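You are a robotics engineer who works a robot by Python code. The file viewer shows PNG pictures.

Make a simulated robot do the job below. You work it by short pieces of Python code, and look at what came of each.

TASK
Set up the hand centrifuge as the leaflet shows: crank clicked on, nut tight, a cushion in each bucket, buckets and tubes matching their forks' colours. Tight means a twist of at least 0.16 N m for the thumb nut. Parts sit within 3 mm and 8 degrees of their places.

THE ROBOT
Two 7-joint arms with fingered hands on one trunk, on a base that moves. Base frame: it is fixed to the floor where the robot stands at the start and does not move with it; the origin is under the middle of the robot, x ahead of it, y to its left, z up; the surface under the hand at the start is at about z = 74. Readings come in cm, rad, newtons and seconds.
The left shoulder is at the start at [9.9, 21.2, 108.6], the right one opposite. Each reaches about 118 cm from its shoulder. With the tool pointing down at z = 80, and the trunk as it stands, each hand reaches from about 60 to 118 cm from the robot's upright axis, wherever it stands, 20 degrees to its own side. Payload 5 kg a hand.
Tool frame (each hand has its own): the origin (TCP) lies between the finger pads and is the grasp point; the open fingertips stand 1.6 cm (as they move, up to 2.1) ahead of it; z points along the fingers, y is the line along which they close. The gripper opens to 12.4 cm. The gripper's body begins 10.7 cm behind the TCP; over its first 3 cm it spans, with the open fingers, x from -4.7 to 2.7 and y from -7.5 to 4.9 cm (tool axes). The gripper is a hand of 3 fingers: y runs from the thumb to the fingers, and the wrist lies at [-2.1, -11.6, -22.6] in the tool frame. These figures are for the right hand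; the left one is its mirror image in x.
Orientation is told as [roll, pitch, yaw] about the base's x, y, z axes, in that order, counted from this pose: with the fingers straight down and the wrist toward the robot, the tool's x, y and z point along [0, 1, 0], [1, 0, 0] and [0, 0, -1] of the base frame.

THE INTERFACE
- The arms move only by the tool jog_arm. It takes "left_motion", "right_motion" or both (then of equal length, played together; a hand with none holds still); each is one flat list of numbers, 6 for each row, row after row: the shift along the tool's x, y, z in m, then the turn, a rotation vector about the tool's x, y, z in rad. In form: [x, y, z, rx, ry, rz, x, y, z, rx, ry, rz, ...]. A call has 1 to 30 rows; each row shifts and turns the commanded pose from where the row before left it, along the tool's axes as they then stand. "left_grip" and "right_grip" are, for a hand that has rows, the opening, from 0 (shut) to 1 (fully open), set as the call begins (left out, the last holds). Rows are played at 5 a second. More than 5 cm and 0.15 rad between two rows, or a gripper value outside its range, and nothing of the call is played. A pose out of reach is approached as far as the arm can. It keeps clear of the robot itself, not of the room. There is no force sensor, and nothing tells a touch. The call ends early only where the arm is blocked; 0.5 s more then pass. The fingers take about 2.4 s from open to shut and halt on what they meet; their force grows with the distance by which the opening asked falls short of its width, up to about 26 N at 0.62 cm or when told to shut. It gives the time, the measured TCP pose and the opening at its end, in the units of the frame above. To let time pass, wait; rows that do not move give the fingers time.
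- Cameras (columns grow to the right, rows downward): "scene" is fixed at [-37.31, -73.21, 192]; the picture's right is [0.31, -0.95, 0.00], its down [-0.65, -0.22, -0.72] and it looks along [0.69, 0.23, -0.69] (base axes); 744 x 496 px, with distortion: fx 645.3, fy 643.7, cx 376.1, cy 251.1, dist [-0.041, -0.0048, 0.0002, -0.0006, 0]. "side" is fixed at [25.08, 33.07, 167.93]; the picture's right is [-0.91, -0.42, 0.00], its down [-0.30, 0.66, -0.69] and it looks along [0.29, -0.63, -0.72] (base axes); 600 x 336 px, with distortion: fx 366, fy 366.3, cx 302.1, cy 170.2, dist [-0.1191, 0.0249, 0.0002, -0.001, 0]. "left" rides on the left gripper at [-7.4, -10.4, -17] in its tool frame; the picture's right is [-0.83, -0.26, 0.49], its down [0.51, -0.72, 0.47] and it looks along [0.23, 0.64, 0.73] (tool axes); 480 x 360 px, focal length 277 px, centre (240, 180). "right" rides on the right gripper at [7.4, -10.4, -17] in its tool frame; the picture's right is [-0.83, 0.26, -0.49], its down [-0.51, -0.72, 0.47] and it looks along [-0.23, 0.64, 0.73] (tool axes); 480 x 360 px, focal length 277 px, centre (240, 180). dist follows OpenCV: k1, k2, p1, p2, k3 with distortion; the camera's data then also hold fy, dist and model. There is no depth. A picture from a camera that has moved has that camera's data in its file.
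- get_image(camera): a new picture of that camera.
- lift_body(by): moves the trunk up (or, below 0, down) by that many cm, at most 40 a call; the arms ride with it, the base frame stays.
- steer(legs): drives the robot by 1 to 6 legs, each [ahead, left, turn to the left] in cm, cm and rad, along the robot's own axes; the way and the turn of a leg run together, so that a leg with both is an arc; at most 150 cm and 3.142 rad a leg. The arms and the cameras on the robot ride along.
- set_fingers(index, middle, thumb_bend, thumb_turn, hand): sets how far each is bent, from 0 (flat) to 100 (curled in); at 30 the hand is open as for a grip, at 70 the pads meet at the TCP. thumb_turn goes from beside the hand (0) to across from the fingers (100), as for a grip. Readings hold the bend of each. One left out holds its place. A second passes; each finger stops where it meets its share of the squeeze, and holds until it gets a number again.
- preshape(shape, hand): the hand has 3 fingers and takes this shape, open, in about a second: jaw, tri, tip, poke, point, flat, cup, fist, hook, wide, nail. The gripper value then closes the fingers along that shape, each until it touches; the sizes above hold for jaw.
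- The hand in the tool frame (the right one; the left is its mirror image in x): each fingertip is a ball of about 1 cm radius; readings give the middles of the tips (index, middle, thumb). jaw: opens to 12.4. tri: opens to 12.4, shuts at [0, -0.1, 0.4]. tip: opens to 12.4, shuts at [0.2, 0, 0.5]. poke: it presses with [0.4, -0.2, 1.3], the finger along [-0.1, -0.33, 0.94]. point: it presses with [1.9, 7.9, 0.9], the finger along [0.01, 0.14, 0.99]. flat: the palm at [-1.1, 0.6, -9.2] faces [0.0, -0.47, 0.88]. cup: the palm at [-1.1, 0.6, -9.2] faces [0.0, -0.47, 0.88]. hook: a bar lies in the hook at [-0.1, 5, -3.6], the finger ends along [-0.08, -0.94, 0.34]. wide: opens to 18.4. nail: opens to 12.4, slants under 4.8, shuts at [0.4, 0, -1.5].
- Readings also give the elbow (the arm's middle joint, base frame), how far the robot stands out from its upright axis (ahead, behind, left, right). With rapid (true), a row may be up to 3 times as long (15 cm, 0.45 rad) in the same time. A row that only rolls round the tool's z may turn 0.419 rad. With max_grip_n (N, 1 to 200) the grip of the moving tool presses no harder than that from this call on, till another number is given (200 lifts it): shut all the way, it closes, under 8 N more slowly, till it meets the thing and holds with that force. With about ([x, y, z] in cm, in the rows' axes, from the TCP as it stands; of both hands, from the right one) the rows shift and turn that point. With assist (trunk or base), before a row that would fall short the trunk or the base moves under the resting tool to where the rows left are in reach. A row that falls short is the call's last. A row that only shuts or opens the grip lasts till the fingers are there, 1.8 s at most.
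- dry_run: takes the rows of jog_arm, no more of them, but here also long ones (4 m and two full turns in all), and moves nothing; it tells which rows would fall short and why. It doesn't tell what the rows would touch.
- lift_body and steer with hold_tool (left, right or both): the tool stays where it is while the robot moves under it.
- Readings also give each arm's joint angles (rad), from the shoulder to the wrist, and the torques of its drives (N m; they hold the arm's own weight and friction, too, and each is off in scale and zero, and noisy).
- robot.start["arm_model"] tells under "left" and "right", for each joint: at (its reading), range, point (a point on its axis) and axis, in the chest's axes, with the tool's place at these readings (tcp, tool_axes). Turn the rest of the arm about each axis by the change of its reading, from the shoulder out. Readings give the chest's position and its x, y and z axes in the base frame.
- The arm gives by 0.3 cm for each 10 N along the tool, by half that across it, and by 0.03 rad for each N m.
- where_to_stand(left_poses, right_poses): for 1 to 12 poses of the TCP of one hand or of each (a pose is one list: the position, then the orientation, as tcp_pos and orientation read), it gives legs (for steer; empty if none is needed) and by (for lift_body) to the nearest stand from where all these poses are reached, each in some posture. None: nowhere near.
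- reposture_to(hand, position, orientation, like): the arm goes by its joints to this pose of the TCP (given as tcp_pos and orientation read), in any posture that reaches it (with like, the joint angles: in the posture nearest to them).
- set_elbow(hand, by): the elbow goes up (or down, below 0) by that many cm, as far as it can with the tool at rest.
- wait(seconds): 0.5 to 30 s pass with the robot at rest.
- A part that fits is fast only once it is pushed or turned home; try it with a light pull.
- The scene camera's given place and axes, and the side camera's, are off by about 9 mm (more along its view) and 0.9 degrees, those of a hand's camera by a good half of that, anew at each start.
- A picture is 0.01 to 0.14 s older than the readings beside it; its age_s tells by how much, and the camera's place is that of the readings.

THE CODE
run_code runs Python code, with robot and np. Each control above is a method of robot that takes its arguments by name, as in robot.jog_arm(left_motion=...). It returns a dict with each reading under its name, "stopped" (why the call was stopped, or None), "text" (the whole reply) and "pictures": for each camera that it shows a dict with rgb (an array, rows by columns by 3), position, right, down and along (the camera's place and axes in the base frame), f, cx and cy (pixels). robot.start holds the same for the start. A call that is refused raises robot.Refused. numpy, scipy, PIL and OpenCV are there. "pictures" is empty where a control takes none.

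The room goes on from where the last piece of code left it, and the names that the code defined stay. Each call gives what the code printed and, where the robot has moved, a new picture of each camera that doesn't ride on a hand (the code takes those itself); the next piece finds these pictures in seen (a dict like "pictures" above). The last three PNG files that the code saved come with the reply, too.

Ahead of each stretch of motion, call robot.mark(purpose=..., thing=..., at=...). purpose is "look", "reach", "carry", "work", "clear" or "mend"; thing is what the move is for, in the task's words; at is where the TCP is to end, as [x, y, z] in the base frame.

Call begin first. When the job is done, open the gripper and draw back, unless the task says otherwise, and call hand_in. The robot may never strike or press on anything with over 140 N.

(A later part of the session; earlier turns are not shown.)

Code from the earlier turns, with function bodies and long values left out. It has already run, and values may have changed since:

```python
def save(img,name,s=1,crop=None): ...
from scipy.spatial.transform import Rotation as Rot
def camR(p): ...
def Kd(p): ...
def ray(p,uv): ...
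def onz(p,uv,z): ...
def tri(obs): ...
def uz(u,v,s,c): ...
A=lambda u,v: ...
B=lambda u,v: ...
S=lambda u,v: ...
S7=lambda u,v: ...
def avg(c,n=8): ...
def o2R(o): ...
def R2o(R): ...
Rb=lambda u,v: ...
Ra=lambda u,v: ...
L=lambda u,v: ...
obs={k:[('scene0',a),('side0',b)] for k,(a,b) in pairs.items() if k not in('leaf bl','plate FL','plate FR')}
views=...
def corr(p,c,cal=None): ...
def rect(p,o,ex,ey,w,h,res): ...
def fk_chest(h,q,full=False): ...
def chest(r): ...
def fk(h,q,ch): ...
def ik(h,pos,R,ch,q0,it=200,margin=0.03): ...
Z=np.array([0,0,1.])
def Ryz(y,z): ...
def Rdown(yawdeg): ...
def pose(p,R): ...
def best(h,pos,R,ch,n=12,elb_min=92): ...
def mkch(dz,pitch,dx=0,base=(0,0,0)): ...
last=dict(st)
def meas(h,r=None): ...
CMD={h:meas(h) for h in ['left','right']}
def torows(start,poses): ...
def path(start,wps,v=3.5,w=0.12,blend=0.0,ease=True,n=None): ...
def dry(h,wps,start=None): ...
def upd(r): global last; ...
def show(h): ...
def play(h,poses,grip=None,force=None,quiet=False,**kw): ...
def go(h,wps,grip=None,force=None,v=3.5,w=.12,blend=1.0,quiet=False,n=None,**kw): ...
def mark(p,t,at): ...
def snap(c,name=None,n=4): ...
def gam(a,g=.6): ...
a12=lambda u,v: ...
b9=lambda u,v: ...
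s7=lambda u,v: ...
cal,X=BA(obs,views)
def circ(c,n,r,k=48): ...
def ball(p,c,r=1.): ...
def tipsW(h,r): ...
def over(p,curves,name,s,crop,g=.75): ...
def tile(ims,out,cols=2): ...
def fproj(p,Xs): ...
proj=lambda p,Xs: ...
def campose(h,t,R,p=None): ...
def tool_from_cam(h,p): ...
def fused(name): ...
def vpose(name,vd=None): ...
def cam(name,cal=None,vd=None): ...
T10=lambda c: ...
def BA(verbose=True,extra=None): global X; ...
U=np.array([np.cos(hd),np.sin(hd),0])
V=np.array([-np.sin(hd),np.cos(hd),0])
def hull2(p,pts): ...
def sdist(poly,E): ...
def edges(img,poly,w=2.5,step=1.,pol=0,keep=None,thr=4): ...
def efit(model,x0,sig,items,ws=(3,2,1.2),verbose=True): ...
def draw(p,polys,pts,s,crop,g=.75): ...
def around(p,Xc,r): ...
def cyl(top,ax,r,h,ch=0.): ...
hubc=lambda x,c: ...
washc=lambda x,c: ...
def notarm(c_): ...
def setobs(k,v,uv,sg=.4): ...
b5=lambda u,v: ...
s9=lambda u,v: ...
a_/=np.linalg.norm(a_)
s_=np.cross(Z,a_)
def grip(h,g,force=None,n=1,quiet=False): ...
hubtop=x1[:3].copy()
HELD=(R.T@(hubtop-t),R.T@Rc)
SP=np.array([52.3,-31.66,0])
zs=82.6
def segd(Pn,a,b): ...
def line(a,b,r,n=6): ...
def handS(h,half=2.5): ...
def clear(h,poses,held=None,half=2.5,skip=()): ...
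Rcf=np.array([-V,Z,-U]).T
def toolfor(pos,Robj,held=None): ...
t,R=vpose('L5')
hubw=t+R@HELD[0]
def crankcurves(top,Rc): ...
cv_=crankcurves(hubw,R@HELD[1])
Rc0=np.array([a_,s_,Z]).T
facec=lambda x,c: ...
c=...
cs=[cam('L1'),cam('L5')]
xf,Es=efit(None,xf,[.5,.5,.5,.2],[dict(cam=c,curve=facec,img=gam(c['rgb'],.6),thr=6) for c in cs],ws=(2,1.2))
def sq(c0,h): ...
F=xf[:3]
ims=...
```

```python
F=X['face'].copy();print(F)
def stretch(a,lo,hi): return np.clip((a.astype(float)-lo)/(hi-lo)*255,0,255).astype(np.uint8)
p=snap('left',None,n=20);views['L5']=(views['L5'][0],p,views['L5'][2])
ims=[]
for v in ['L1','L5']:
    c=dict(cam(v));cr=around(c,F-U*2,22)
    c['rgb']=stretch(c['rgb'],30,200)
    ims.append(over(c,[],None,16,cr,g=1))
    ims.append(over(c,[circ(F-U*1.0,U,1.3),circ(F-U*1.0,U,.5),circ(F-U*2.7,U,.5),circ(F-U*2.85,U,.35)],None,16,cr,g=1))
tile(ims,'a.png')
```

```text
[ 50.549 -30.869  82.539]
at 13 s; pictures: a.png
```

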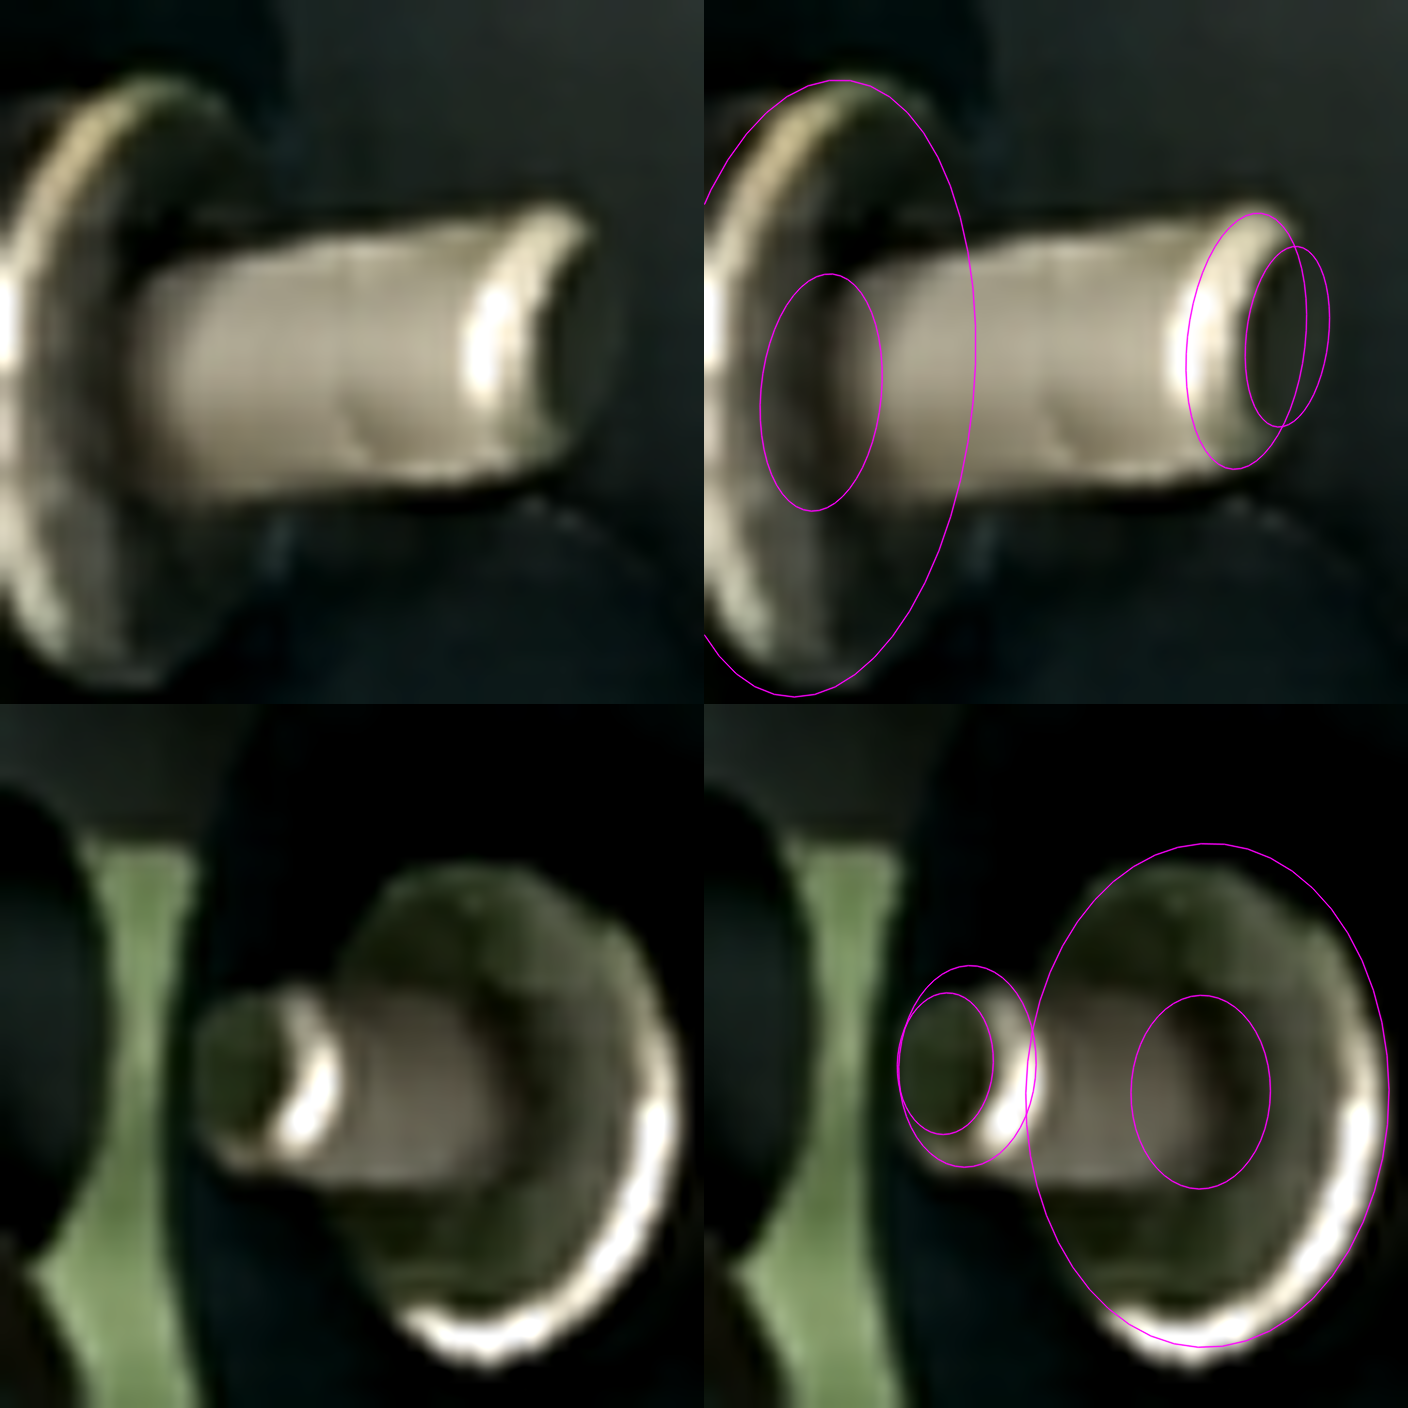

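```python
SP=np.array([*X['spindle tip'][:2],0])
def redness(img): 
    a=img.astype(float);return np.clip((a[...,0]-a[...,1])*3+60,0,255)
def knobpts(top,Rc,k):
    a,s,kk=Rc.T;b=top+a*k[0]
    return np.vstack([circ(b+kk*k[1],kk,k[2]),circ(b+kk*k[3],kk,k[4]),circ(b+kk*(k[5]-.5),kk,k[4]*.95),circ(b+kk*k[5],kk,k[6])])
def Rz(a): return Rot.from_euler('z',a).as_matrix()
hub0=X['crank hub']
cv0=lambda x,c:hull2(c,knobpts(hub0,Rz(x[0]),x[1:]))
cs=[cam('scene0'),cam('side0')]
xk,Es=efit(None,[np.radians(29),6,-1.4,.55,1.5,.85,3.2,.5],[.1,.3,.3,.1,.5,.1,.4,.1],[dict(cam=c,curve=cv0,img=redness(c['rgb']),pol=-1) for c in cs],ws=(2,1.5,1.2))
ims=[draw(c,[cv0(xk,c),hubc(np.r_[hub0,0,0,1.2,2.2],c)],[E],10,around(c,hub0+a_*4,22)) for c,E in zip(cs,Es)]
KN=xk[1:]
t4,R4=vpose('L4');HELD0=(R4.T@(hub0-t4),R4.T@Rz(xk[0]));print('in tool at grasp',HELD0[0])
t,R=vpose('L5')
def cpose(x): return t+R@HELD0[0]+x[:3],Rot.from_rotvec(x[3:6]).as_matrix()@R@HELD0[1]
cvk=lambda x,c:hull2(c,knobpts(*cpose(x),KN))
cvh=lambda x,c:hull2(c,cyl(cpose(x)[0],cpose(x)[1][:,2],1.2,2.2,.12))
cs=[cam('scene5'),cam('side5'),cam('L5')]
keepL=lambda c,n:(c[:,1]<249)&~((c[:,0]>229)&(c[:,0]<244)&(c[:,1]<230))|((c[:,0]>262)&(c[:,1]<254))
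xc,Es=efit(None,[0,0,0,0,0,.08],[.3,.3,.3,.1,.1,.2],[dict(cam=c,curve=cvk,img=redness(c['rgb']),pol=-1) for c in cs[:2]]+[dict(cam=cs[2],curve=cvh,pol=1,keep=keepL,img=gam(cs[2]['rgb'],.7))],ws=(3,2,1.5,1.2))
top,Rc=cpose(xc)
ims+=[draw(c,[cvk(xc,c),cvh(xc,c)],[E],10,around(c,top-V*4,22)) for c,E in zip(cs[:2],Es)]
ims+=[draw(cs[2],[cvh(xc,cs[2]),proj(cs[2],circ(top,Rc[:,2],1.08))],[Es[2]],8,around(cs[2],top+U,28),g=.6)]
tile(ims,'a.png',3)
SF=np.array([U,V,Z])
print('mouth rel face',SF@(top-2.2*Rc[:,2]-F),'axis',SF@Rc[:,2],'arm',SF@Rc[:,0],'rot',np.degrees(SF@xc[3:]),'in tool',R.T@(top-t))
```

```text
fit [ 0.534  5.997 -1.034  0.536  1.144  0.737  3.06   0.518] 
 sd [0.003 0.043 0.114 0.059 0.487 0.027 0.112 0.077] n [35, 27] med res 0.15297645830994433
in tool at grasp [ 0.238 -0.078 -0.234]
fit [-0.159  0.131  0.05  -0.016 -0.11   0.13 ] 
 sd [0.021 0.033 0.033 0.012 0.012 0.01 ] n [42, 35, 64] med res 0.13119692872158048
mouth rel face [-5.139  0.558  0.515] axis [-0.985 -0.129 -0.112] arm [ 0.129 -0.992 -0.001] rot [ 1.704 -6.157  7.452] in tool [ 0.27  -0.128 -0.438]
at 13 s; pictures: a.png
```

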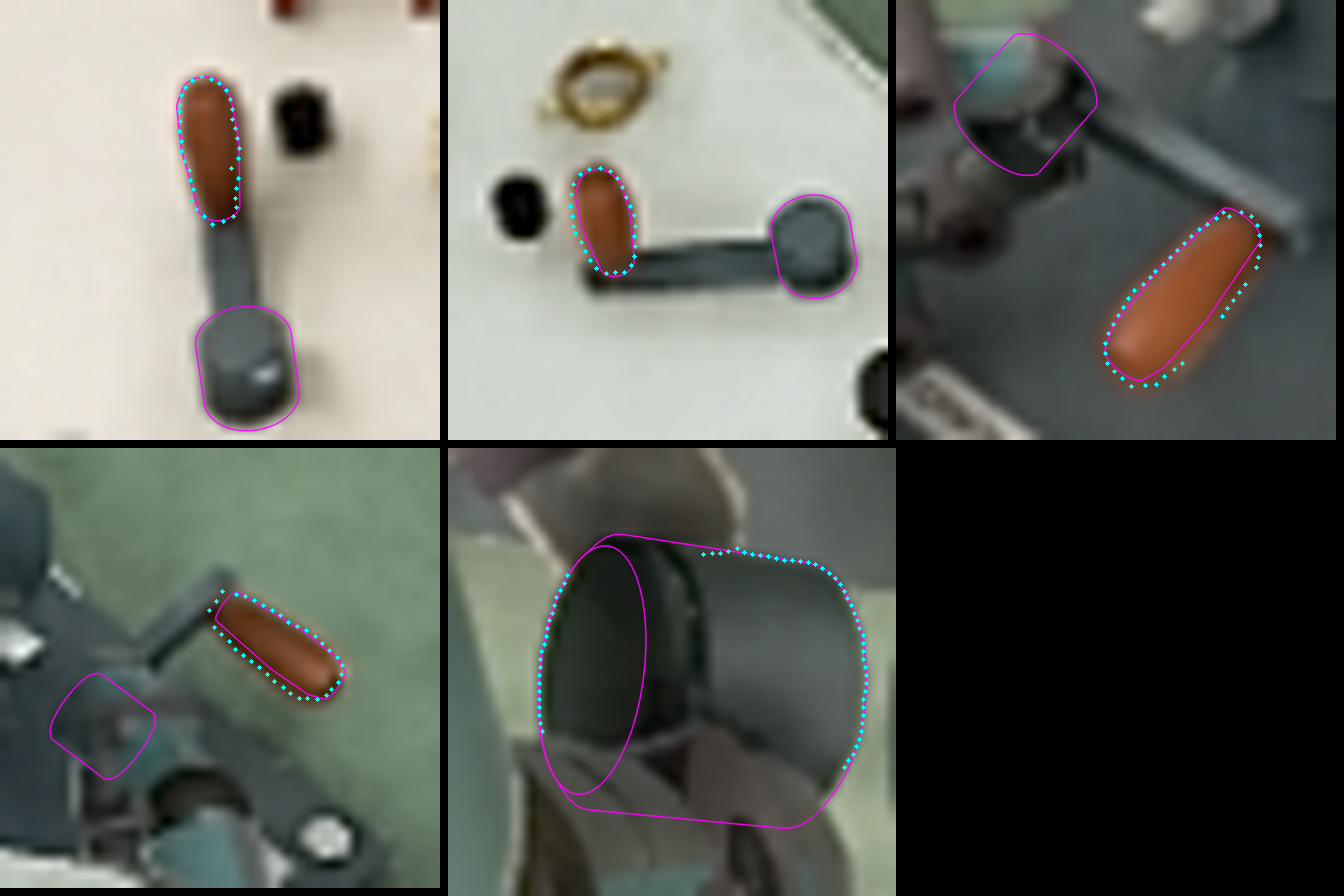

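```python
def dil(poly,d):
    t_=np.roll(poly[:-1],-1,0)-np.roll(poly[:-1],1,0)
    e1=np.diff(poly,axis=0);e1/=np.linalg.norm(e1,axis=1)[:,None]+1e-12;t_=e1+np.roll(e1,1,0);t_/=np.linalg.norm(t_,axis=1)[:,None]+1e-12
    q=poly[:-1]+d*np.c_[t_[:,1],-t_[:,0]];return np.vstack([q,q[:1]])
def armpts(top,Rc,m):
    a,s,k=Rc.T
    return np.array([top+a*x+s*y*w+k*z for x,w in [(0,m[0]),(m[2],m[1])] for y in(-1,1) for z in(m[3],m[3]-m[4])])
# arm shape from the tray pictures
cva=lambda x,c:hull2(c,armpts(hub0,Rz(x[0]),x[1:]))
def far(c_,top,Rc,lo=1.8,hi=5.2):
    a0,a1=proj(c_,[top-1.3*Rc[:,2],top-1.3*Rc[:,2]+Rc[:,0]*6]);d=(a1-a0);d/=d@d/6
    return lambda c,n:((c-a0)@d>lo)&((c-a0)@d<hi)
cs=[cam('scene0'),cam('side0'),cam('L1')]
his=[3.5,5,5]
xa,Es=efit(None,[np.radians(30),.6,.55,6.6,-1.1,.5],[.05,.1,.1,.01,.3,.2],[dict(cam=c,curve=cva,pol=1,keep=far(c,hub0,Rz(.52),hi=h)) for c,h in zip(cs,his)],ws=(2.5,1.5,1.2))
ims=[draw(c,[cva(xa,c),cv0(xk,c)],[E],s,around(c,hub0+a_*4-Z,rr)) for c,E,s,rr in zip(cs,Es,[10,10,6],[22,22,36])]
AR=xa[1:]
cs=[cam('scene5'),cam('side5'),cam('L5')]
cvk2=lambda j:(lambda x,c:dil(hull2(c,knobpts(*cpose(x),KN)),x[j]))
cvh=lambda x,c:dil(hull2(c,cyl(cpose(x)[0],cpose(x)[1][:,2],1.2,2.2,.15)),x[8])
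cvt=lambda x,c:proj(c,circ(cpose(x)[0]-.15*cpose(x)[1][:,2],cpose(x)[1][:,2],1.2))
keepT=lambda c,n:(c[:,0]>240)&(c[:,1]<247)
its=[dict(cam=c,curve=cvk2(6+i),img=redness(c['rgb']),pol=-1) for i,c in enumerate(cs[:2])]+[dict(cam=cs[2],curve=cvh,pol=1,keep=keepL,img=gam(cs[2]['rgb'],.7)),dict(cam=cs[2],curve=cvt,pol=0,keep=keepT,img=gam(cs[2]['rgb'],.5))]
xc,Es=efit(None,[0,0,0,0,0,.1,.7,.4,-.2],[.3,.3,.3,.1,.1,.2,.5,.5,.2],its,ws=(2,2,1.5,1.2))
top,Rc=cpose(xc)
ims+=[draw(c,[cvk2(6+i)(xc,c),cvh(xc,c),hull2(c,armpts(top,Rc,AR))],[E],10,around(c,top-V*4,22)) for i,(c,E) in enumerate(zip(cs[:2],Es))]
ims+=[draw(cs[2],[cvh(xc,cs[2]),proj(cs[2],circ(top,Rc[:,2],1.05)),cvt(xc,cs[2])],Es[2:],8,around(cs[2],top+U,28),g=.5)]
tile(ims,'a.png',3)
print('mouth rel face',SF@(top-2.2*Rc[:,2]-F),'axis',SF@Rc[:,2],'arm',SF@Rc[:,0],'rot',np.degrees(SF@xc[3:6]),'in tool',R.T@(top-t))
```

```text
fit [ 0.513  0.615  0.613  6.6   -1.368  0.794] 
 sd [0.005 0.036 0.035 0.01  0.082 0.149] n [7, 21, 40] med res 0.08999766727973231
fit [-0.146  0.094  0.065  0.024 -0.103  0.133  0.594  0.421  0.148] 
 sd [0.011 0.018 0.025 0.01  0.01  0.006 0.063 0.073 0.066] n [51, 37, 65, 16] med res 0.14005623827312455
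mouth rel face [-5.108  0.532  0.485] axis [-0.987 -0.13  -0.092] arm [ 0.134 -0.99  -0.035] rot [ 3.633 -4.869  7.604] in tool [ 0.285 -0.143 -0.402]
at 13 s; pictures: a.png
```

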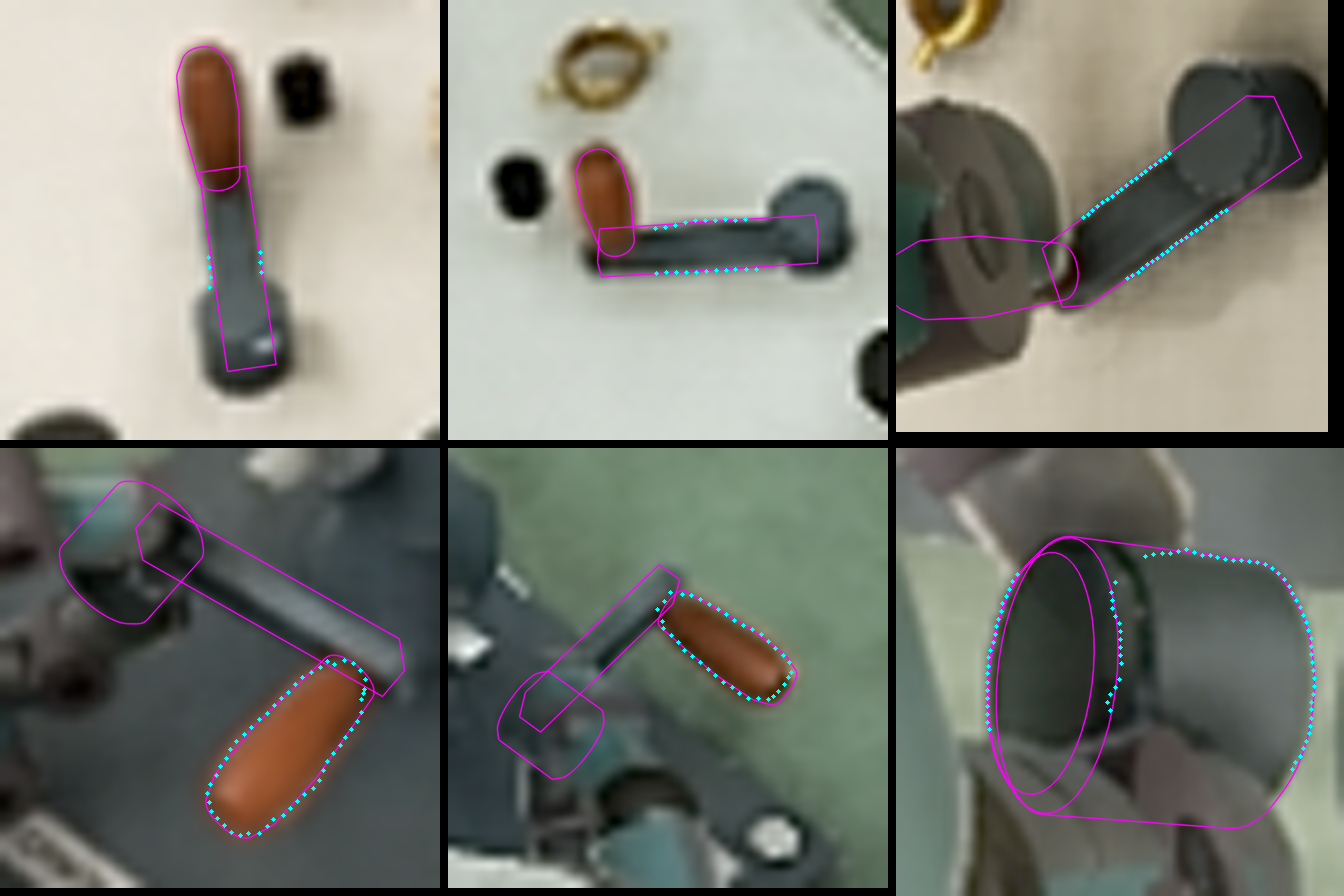

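```python
def hubpts(top,k,m):  # m: r, h, top radius, taper height, bottom chamfer
    return np.vstack([circ(top,k,m[2]),circ(top-m[3]*k,k,m[0]),circ(top-(m[1]-m[4])*k,k,m[0]),circ(top-m[1]*k,k,m[0]-m[4])])
cs=[cam(v) for v in ['L1','L2','L3']]
cvh0=lambda x,c:hull2(c,hubpts(x[:3],Z,x[3:]))
xhh,Es=efit(None,[*hub0,1.2,2.2,1.0,.3,.1],[.1,.1,.1,.1,.2,.2,.2,.1],[dict(cam=c,curve=cvh0,pol=1,keep=notarm(c),img=gam(c['rgb'],1.)) for c in cs],ws=(2,1.5,1.2))
HM=xhh[3:]
ims=[draw(c,[cvh0(xhh,c),proj(c,circ(xhh[:3],Z,HM[2])),proj(c,circ(xhh[:3]-Z*HM[3],Z,HM[0]))],[E],8,around(c,xhh[:3]-Z,28),g=.5) for c,E in zip(cs,Es)]
sh=[circ(F-U*1.15,U,1.25),circ(F-U*2.7,U,.5),circ(F,U,3.69)]
ims+=[over(cam(v),sh,None,10,around(cam(v),F-U,22),g=.6) for v in ['scene5','side5']]
ims+=[over(cam('L3'),[],None,8,around(cam('L3'),xhh[:3]-Z,28),g=.45)]
tile(ims,'a.png',3)
```

```text
fit [ 65.44  -16.551  76.544   1.167   2.135   1.145   0.27    0.085] 
 sd [0.027 0.006 0.023 0.007 0.083 0.012 0.154 0.084] n [52, 70, 85] med res 0.1019851585132842
at 13 s; pictures: a.png
```

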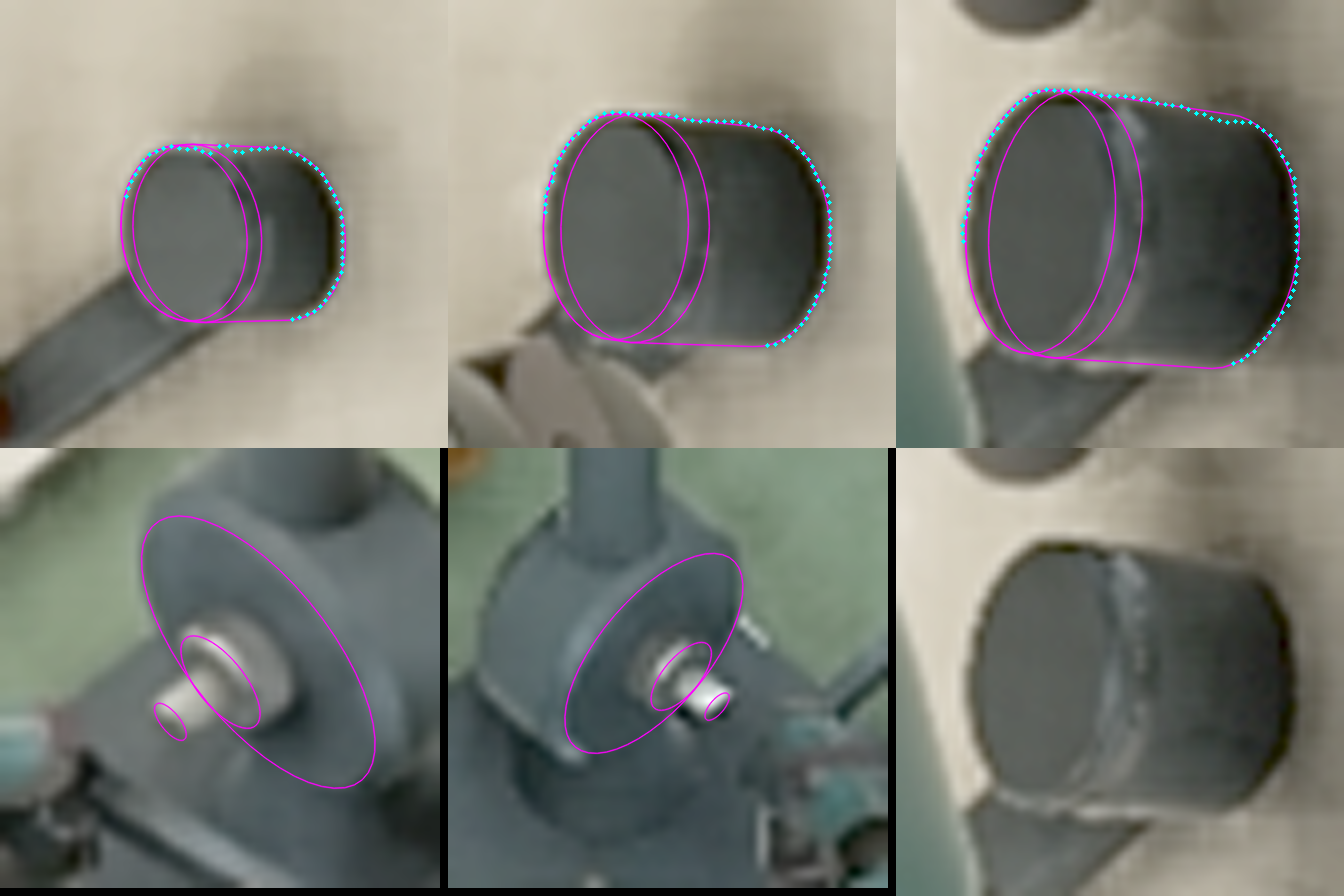

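```python
HM=np.array([1.18,2.13,1.14,.05,.08]);hub0=xhh[:3]
cs=[cam('scene0'),cam('side0')]
xk,_=efit(None,[0.513,6,-1.3,.55,1.5,.85,3.2,.5],[.004,.1,.1,.1,.5,.1,.4,.1],[dict(cam=c,curve=cv0,img=redness(c['rgb']),pol=-1) for c in cs],ws=(2,1.5,1.2));KN=xk[1:]
HELD0=(R4.T@(hub0-t4),R4.T@Rz(xk[0]))
def fitcrank(vs,x0,keepL,keepT,out='a.png'):
    global t,R
    t,R=vpose(vs[2]);cs=[cam(v) for v in vs]
    cvh=lambda x,c:dil(hull2(c,hubpts(cpose(x)[0],cpose(x)[1][:,2],HM)),x[8])
    cvt=lambda x,c:proj(c,circ(cpose(x)[0]-.02*cpose(x)[1][:,2],cpose(x)[1][:,2],1.16))
    its=[dict(cam=c,curve=cvk2(6+i),img=redness(c['rgb']),pol=-1) for i,c in enumerate(cs[:2])]+[dict(cam=cs[2],curve=cvh,pol=1,keep=keepL,img=gam(cs[2]['rgb'],.7)),dict(cam=cs[2],curve=cvt,pol=1,keep=keepT,img=gam(cs[2]['rgb'],.5))]
    xc,Es=efit(None,x0,[.3,.3,.3,.1,.1,.2,.5,.5,.15],its,ws=(2,2,1.5,1.2))
    top,Rc=cpose(xc)
    sh=lambda c:[proj(c,circ(F-U*2.7,U,.5)),proj(c,circ(F-U*1.15,U,1.25))]
    ims=[draw(c,[cvk2(6+i)(xc,c),cvh(xc,c),hull2(c,armpts(top,Rc,AR))]+sh(c),[E],12,around(c,top-V*3,28)) for i,(c,E) in enumerate(zip(cs[:2],Es))]
    ims+=[draw(cs[2],[cvh(xc,cs[2]),proj(cs[2],circ(top-.37*Rc[:,2],Rc[:,2],1.18)),cvt(xc,cs[2])]+sh(cs[2]),Es[2:],8,around(cs[2],top+U*2,42),g=.5)]
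    ims+=[draw(cs[2],[],[],8,around(cs[2],top+U*2,42),g=.5)]
    tile(ims,out,2)
    print('mouth rel face',SF@(top-HM[1]*Rc[:,2]-F),'axis',SF@Rc[:,2],'arm',SF@Rc[:,0],'rot',np.degrees(SF@xc[3:6]),'in tool',R.T@(top-t))
    return xc,top,Rc
xc,top,Rc=fitcrank(['scene5','side5','L5'],[0,0,0,0,0,.1,.5,.4,0],keepL,keepT)
```

```text
fit [ 0.533  6.008 -0.992  0.548  1.193  0.737  3.071  0.527] 
 sd [0.004 0.042 0.11  0.054 0.478 0.03  0.12  0.081] n [35, 27] med res 0.18102088763015248
fit [-0.155  0.117  0.087  0.033 -0.093  0.139  0.607  0.398  0.044] 
 sd [0.015 0.021 0.028 0.012 0.013 0.007 0.063 0.073 0.069] n [50, 37, 64, 0] med res 0.11137895310100736
mouth rel face [-5.156  0.556  0.477] axis [-0.987 -0.136 -0.08 ] arm [ 0.14  -0.989 -0.041] rot [ 3.866 -4.145  7.942] in tool [ 0.258 -0.166 -0.391]
at 13 s; pictures: a.png
```

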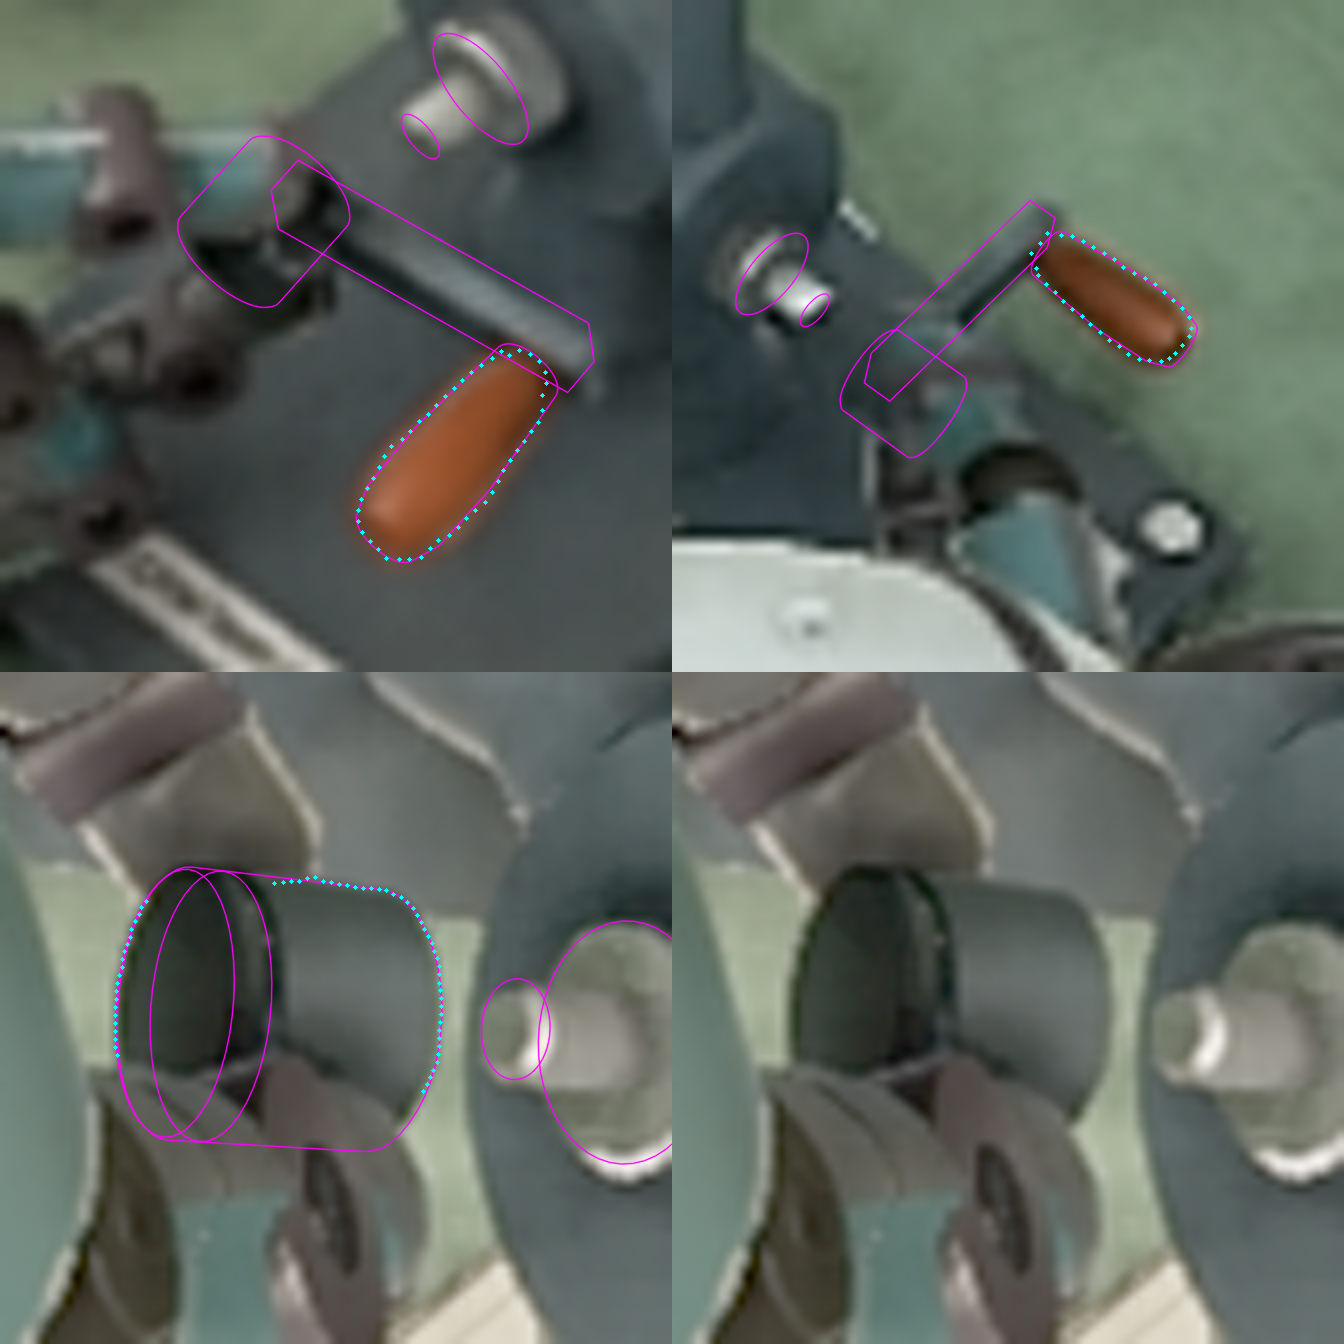

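```python
AX=F+(-V*.6+Z*.8)*.04
def corr_to(h,cur,des):
    """tool command that takes an object from pose cur to pose des"""
    dR=des[1]@cur[1].T;p,R=CMD[h];tm=meas(h)[0]
    return p+(des[0]+dR@(tm-cur[0])-tm),dR@R
mouth=top-HM[1]*Rc[:,2]
tgt=corr_to('left',(mouth,Rc),(AX-U*3.3,Rcf));print(tgt)
r=go('left',[tgt],v=.6,w=.05)
snap('left','L6',n=8);snap('scene','scene6');snap('side','side6')
t5,R5=vpose('L5');HELD0=(R5.T@(top-t5),R5.T@Rc)
xc,top,Rc=fitcrank(['scene6','side6','L6'],[0,0,0,0,0,0,.5,.4,0],keepL,keepT)
```

```text
(array([ 45.981, -28.923,  82.396]), array([[-0.83 , -0.091,  0.551],
       [-0.553, -0.002, -0.833],
       [ 0.077, -0.996, -0.049]]))
left t 14.8 pos [ 45.97 -29.04  82.29] err [-0.011 -0.117 -0.106] rot err deg [-0.335  0.07   0.089] w 1.56 
  tips [[-0.36, 1.6, 0.53], [1.23, -0.16, -7.13], [-0.38, -2.0, 0.27]] bend [65.0, 100.0, 63.0, 100.0] 
  q [2.304, 0.068, -2.007, 2.356, 0.361, -1.103, -1.351] elb [57.75, 21.16, 111.94] chest [8.32, 0.01, 109.71] 
  tau [29.45, -2.66, 22.92, 0.23, -0.93, -0.18, -0.14]
fit [ 0.068  0.207  0.044  0.062 -0.03   0.043  0.704  0.404 -0.027] 
 sd [0.008 0.022 0.029 0.012 0.008 0.006 0.07  0.097 0.062] n [51, 35, 66, 12] med res 0.14218816149348398
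mouth rel face [-3.344  0.25  -0.048] axis [-0.999 -0.043 -0.003] arm [ 0.044 -0.997 -0.063] rot [ 3.934 -0.188  2.487] in tool [ 0.09  -0.218 -0.528]
at 15 s; pictures: scene, side, a.png
```

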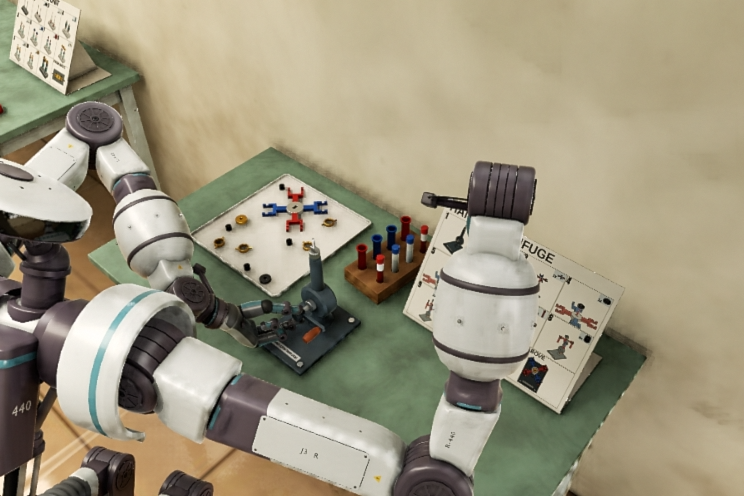

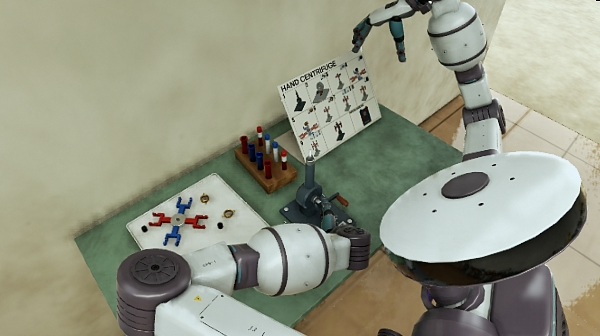

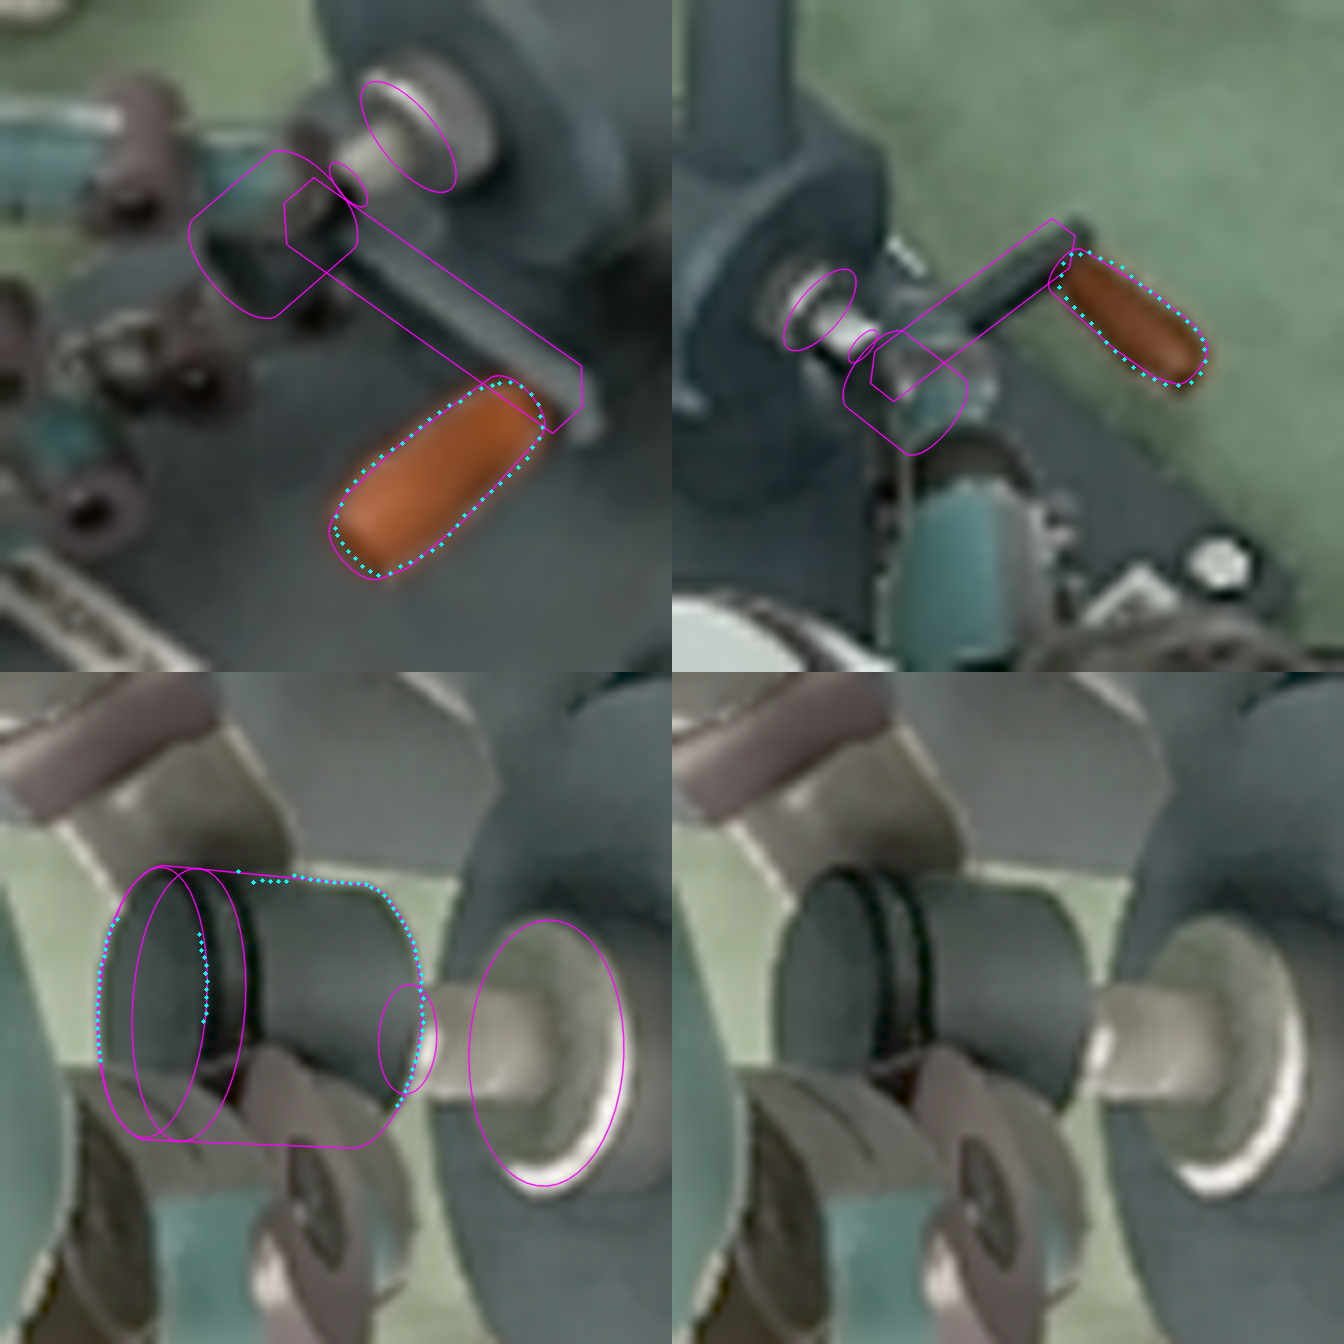

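```python
mouth=top-HM[1]*Rc[:,2]
Rdes=Rot.from_rotvec(-U*np.radians(1)).as_matrix()@Rcf
AX=F+(-V*.6+Z*.8)*.02-V*.03
t1=corr_to('left',(mouth,Rc),(AX-U*3.15,Rdes))
t6,R6=vpose('L6');HELD0=(R6.T@(top-t6),R6.T@Rc)
mark('work','crank',t1[0]+U*2)
r=play('left',[t1,(t1[0]+U*.2,t1[1]),(t1[0]+U*.5,t1[1]),(t1[0]+U*.8,t1[1]),(t1[0]+U*1.1,t1[1])])
snap('left','L7',n=8);snap('scene','scene7');snap('side','side7')
xc,top,Rc=fitcrank(['scene7','side7','L7'],[0,0,0,0,0,0,.5,.4,0],keepL,keepT)
```

```text
left t 16.3 pos [ 47.08 -29.62  82.49] err [ 0.023  0.031 -0.003] rot err deg [-0.242 -0.266  0.327] w 1.55 
  tips [[-0.32, 1.65, 0.55], [1.23, -0.16, -7.13], [-0.64, -1.88, 0.28]] bend [64.0, 100.0, 64.0, 99.0] 
  q [2.276, 0.122, -2.007, 2.335, 0.29, -0.997, -1.356] elb [57.93, 23.7, 110.44] chest [8.3, 0.04, 109.72] 
  tau [30.14, -5.52, 22.07, 2.36, -0.63, 0.22, -0.03]
fit [ 0.116 -0.093 -0.013 -0.222  0.227  0.03   0.782  0.32   0.053] 
 sd [0.006 0.039 0.032 0.012 0.007 0.005 0.084 0.092 0.094] n [51, 35, 52, 18] med res 0.19613980086722144
mouth rel face [-1.952  0.079 -0.048] axis [-0.993 -0.019  0.117] arm [ 0.053 -0.953  0.299] rot [-16.846   6.819   1.722] in tool [ 0.038 -0.212 -0.388]
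at 16 s; pictures: scene, side, a.png
```

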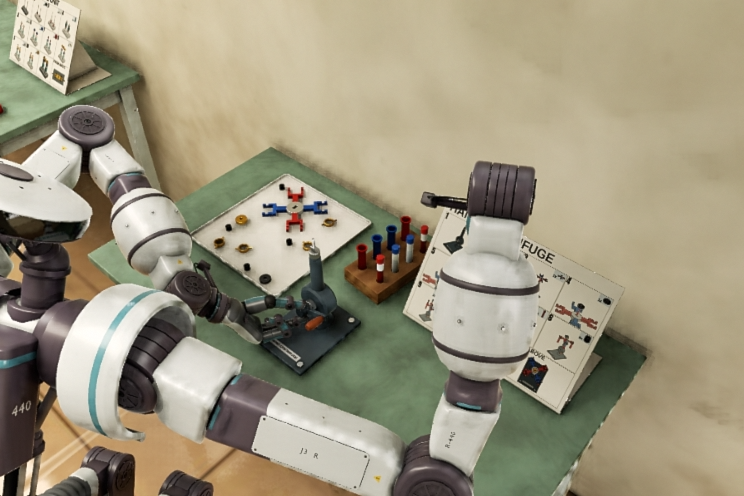

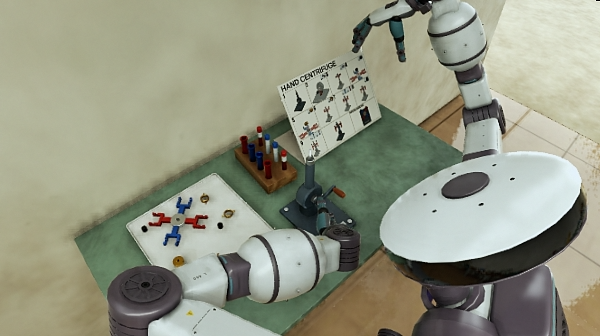

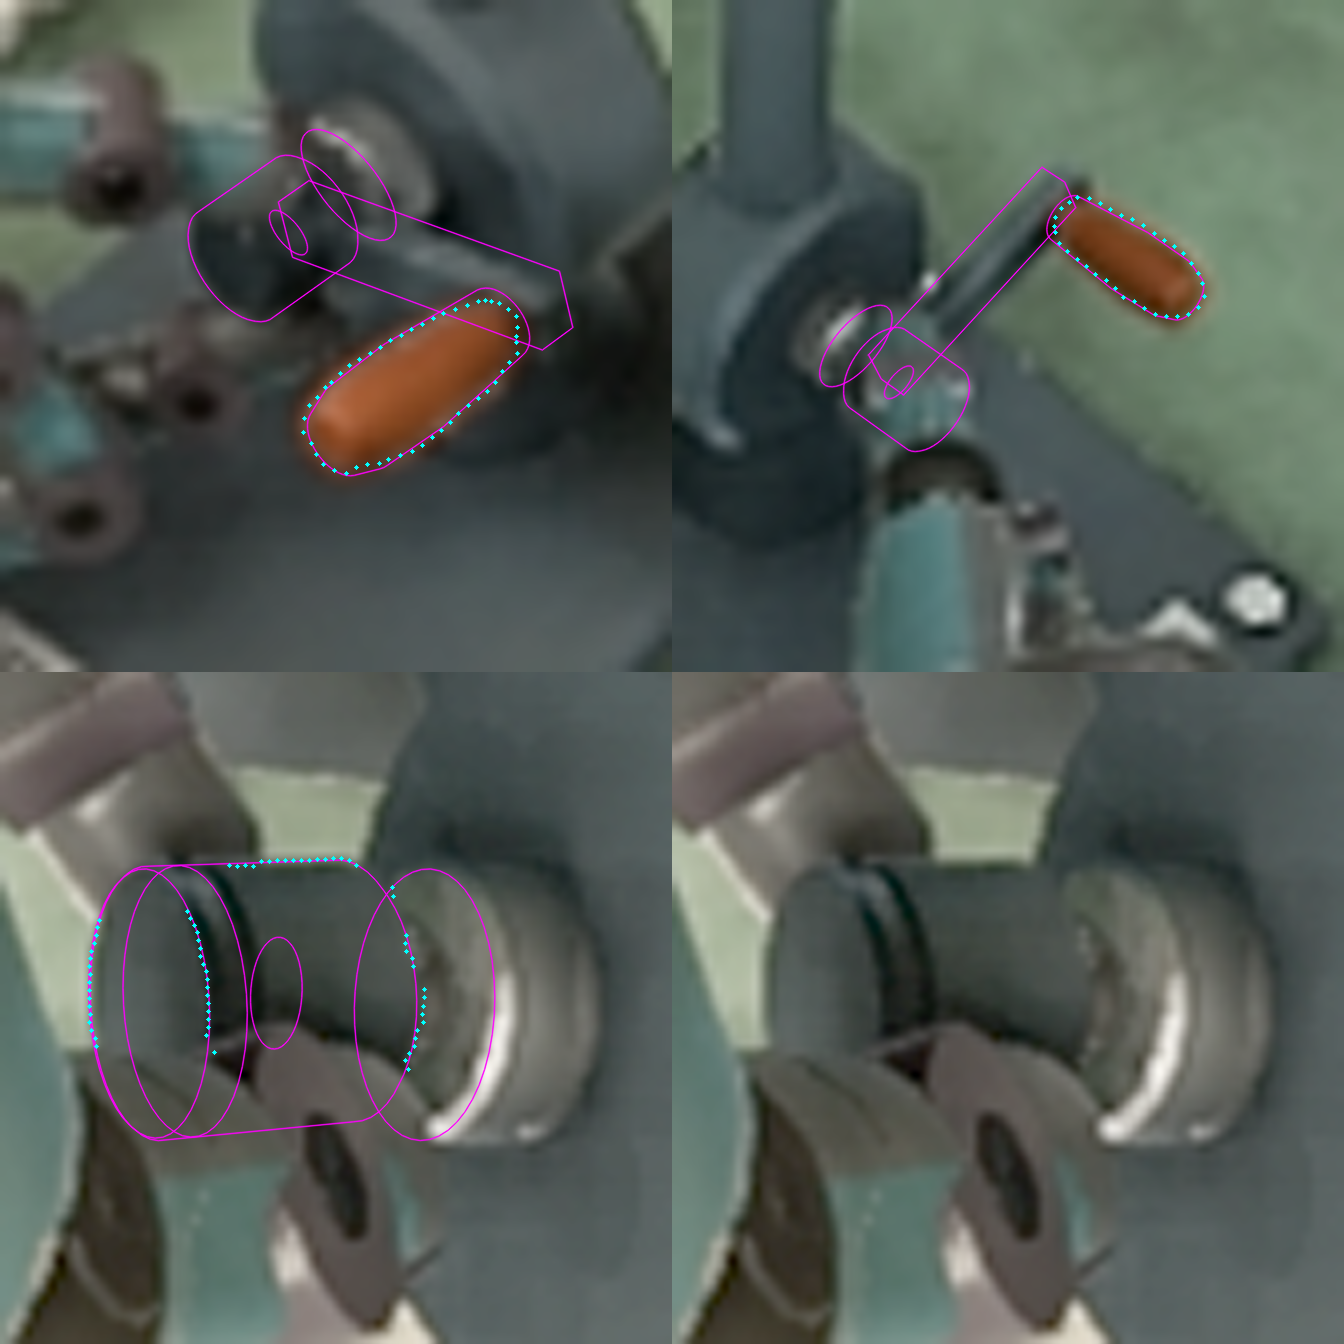

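```python
mouth=top-HM[1]*Rc[:,2]
t7,R7=vpose('L7');HELD0=(R7.T@(top-t7),R7.T@Rc)
dR=Rot.from_rotvec(U*np.radians(15)).as_matrix()@Rot.from_rotvec(-V*np.radians(4)).as_matrix()
p0,R0_=CMD['left'];g=top-.9*Rc[:,2]
gdes=F+U*((g-F)@U)+V*.04+Z*.0
p1=p0+(gdes+dR@(t7-g)-t7);R1=dR@R0_
print(SF@(g-F),SF@(p1-p0))
ps_=path(CMD['left'],[(p1+U*.2,R1)],n=4,ease=False)+[(p1+U*d,R1) for d in (.45,.7,.9,1.1,1.3)]
r=play('left',ps_);print('along',(meas('left')[0]-CMD['left'][0])@SF.T)
snap('left','L8',n=8);snap('scene','scene8');snap('side','side8')
xc,top,Rc=fitcrank(['scene8','side8','L8'],[0,0,0,0,0,0,.5,.4,0],lambda c,n:keepL(c,n)&(c[:,0]<258),keepT)
```

```text
[-3.174  0.056  0.095] [ 0.009  0.031 -0.19 ]
left t 18.4 pos [ 47.87 -29.89  82.37] err [-0.4    0.256  0.068] rot err deg [-0.006  0.     0.042] w 1.57 
  tips [[-0.37, 1.62, 0.51], [1.23, -0.16, -7.13], [-0.22, -1.97, 0.34]] bend [65.0, 100.0, 63.0, 100.0] 
  q [2.416, 0.0, -2.042, 2.304, 0.469, -1.096, -1.47] elb [56.97, 17.96, 117.12] chest [8.17, 0.09, 109.78] 
  tau [29.52, -3.03, 21.26, -6.91, -1.73, -0.95, -0.27]
along [-0.469  0.075  0.068]
fit [ 0.042 -0.15  -0.079  0.182 -0.032 -0.043  0.701  0.378  0.146] 
 sd [0.012 0.021 0.039 0.012 0.015 0.006 0.077 0.069 0.409] n [50, 35, 3, 19] med res 0.1643725262212383
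mouth rel face [-0.976 -0.021 -0.218] axis [-0.996  0.003  0.089] arm [-0.015 -0.991 -0.137] rot [10.299  2.473 -2.482] in tool [ 0.086 -0.154 -0.231]
at 18 s; pictures: scene, side, a.png
```

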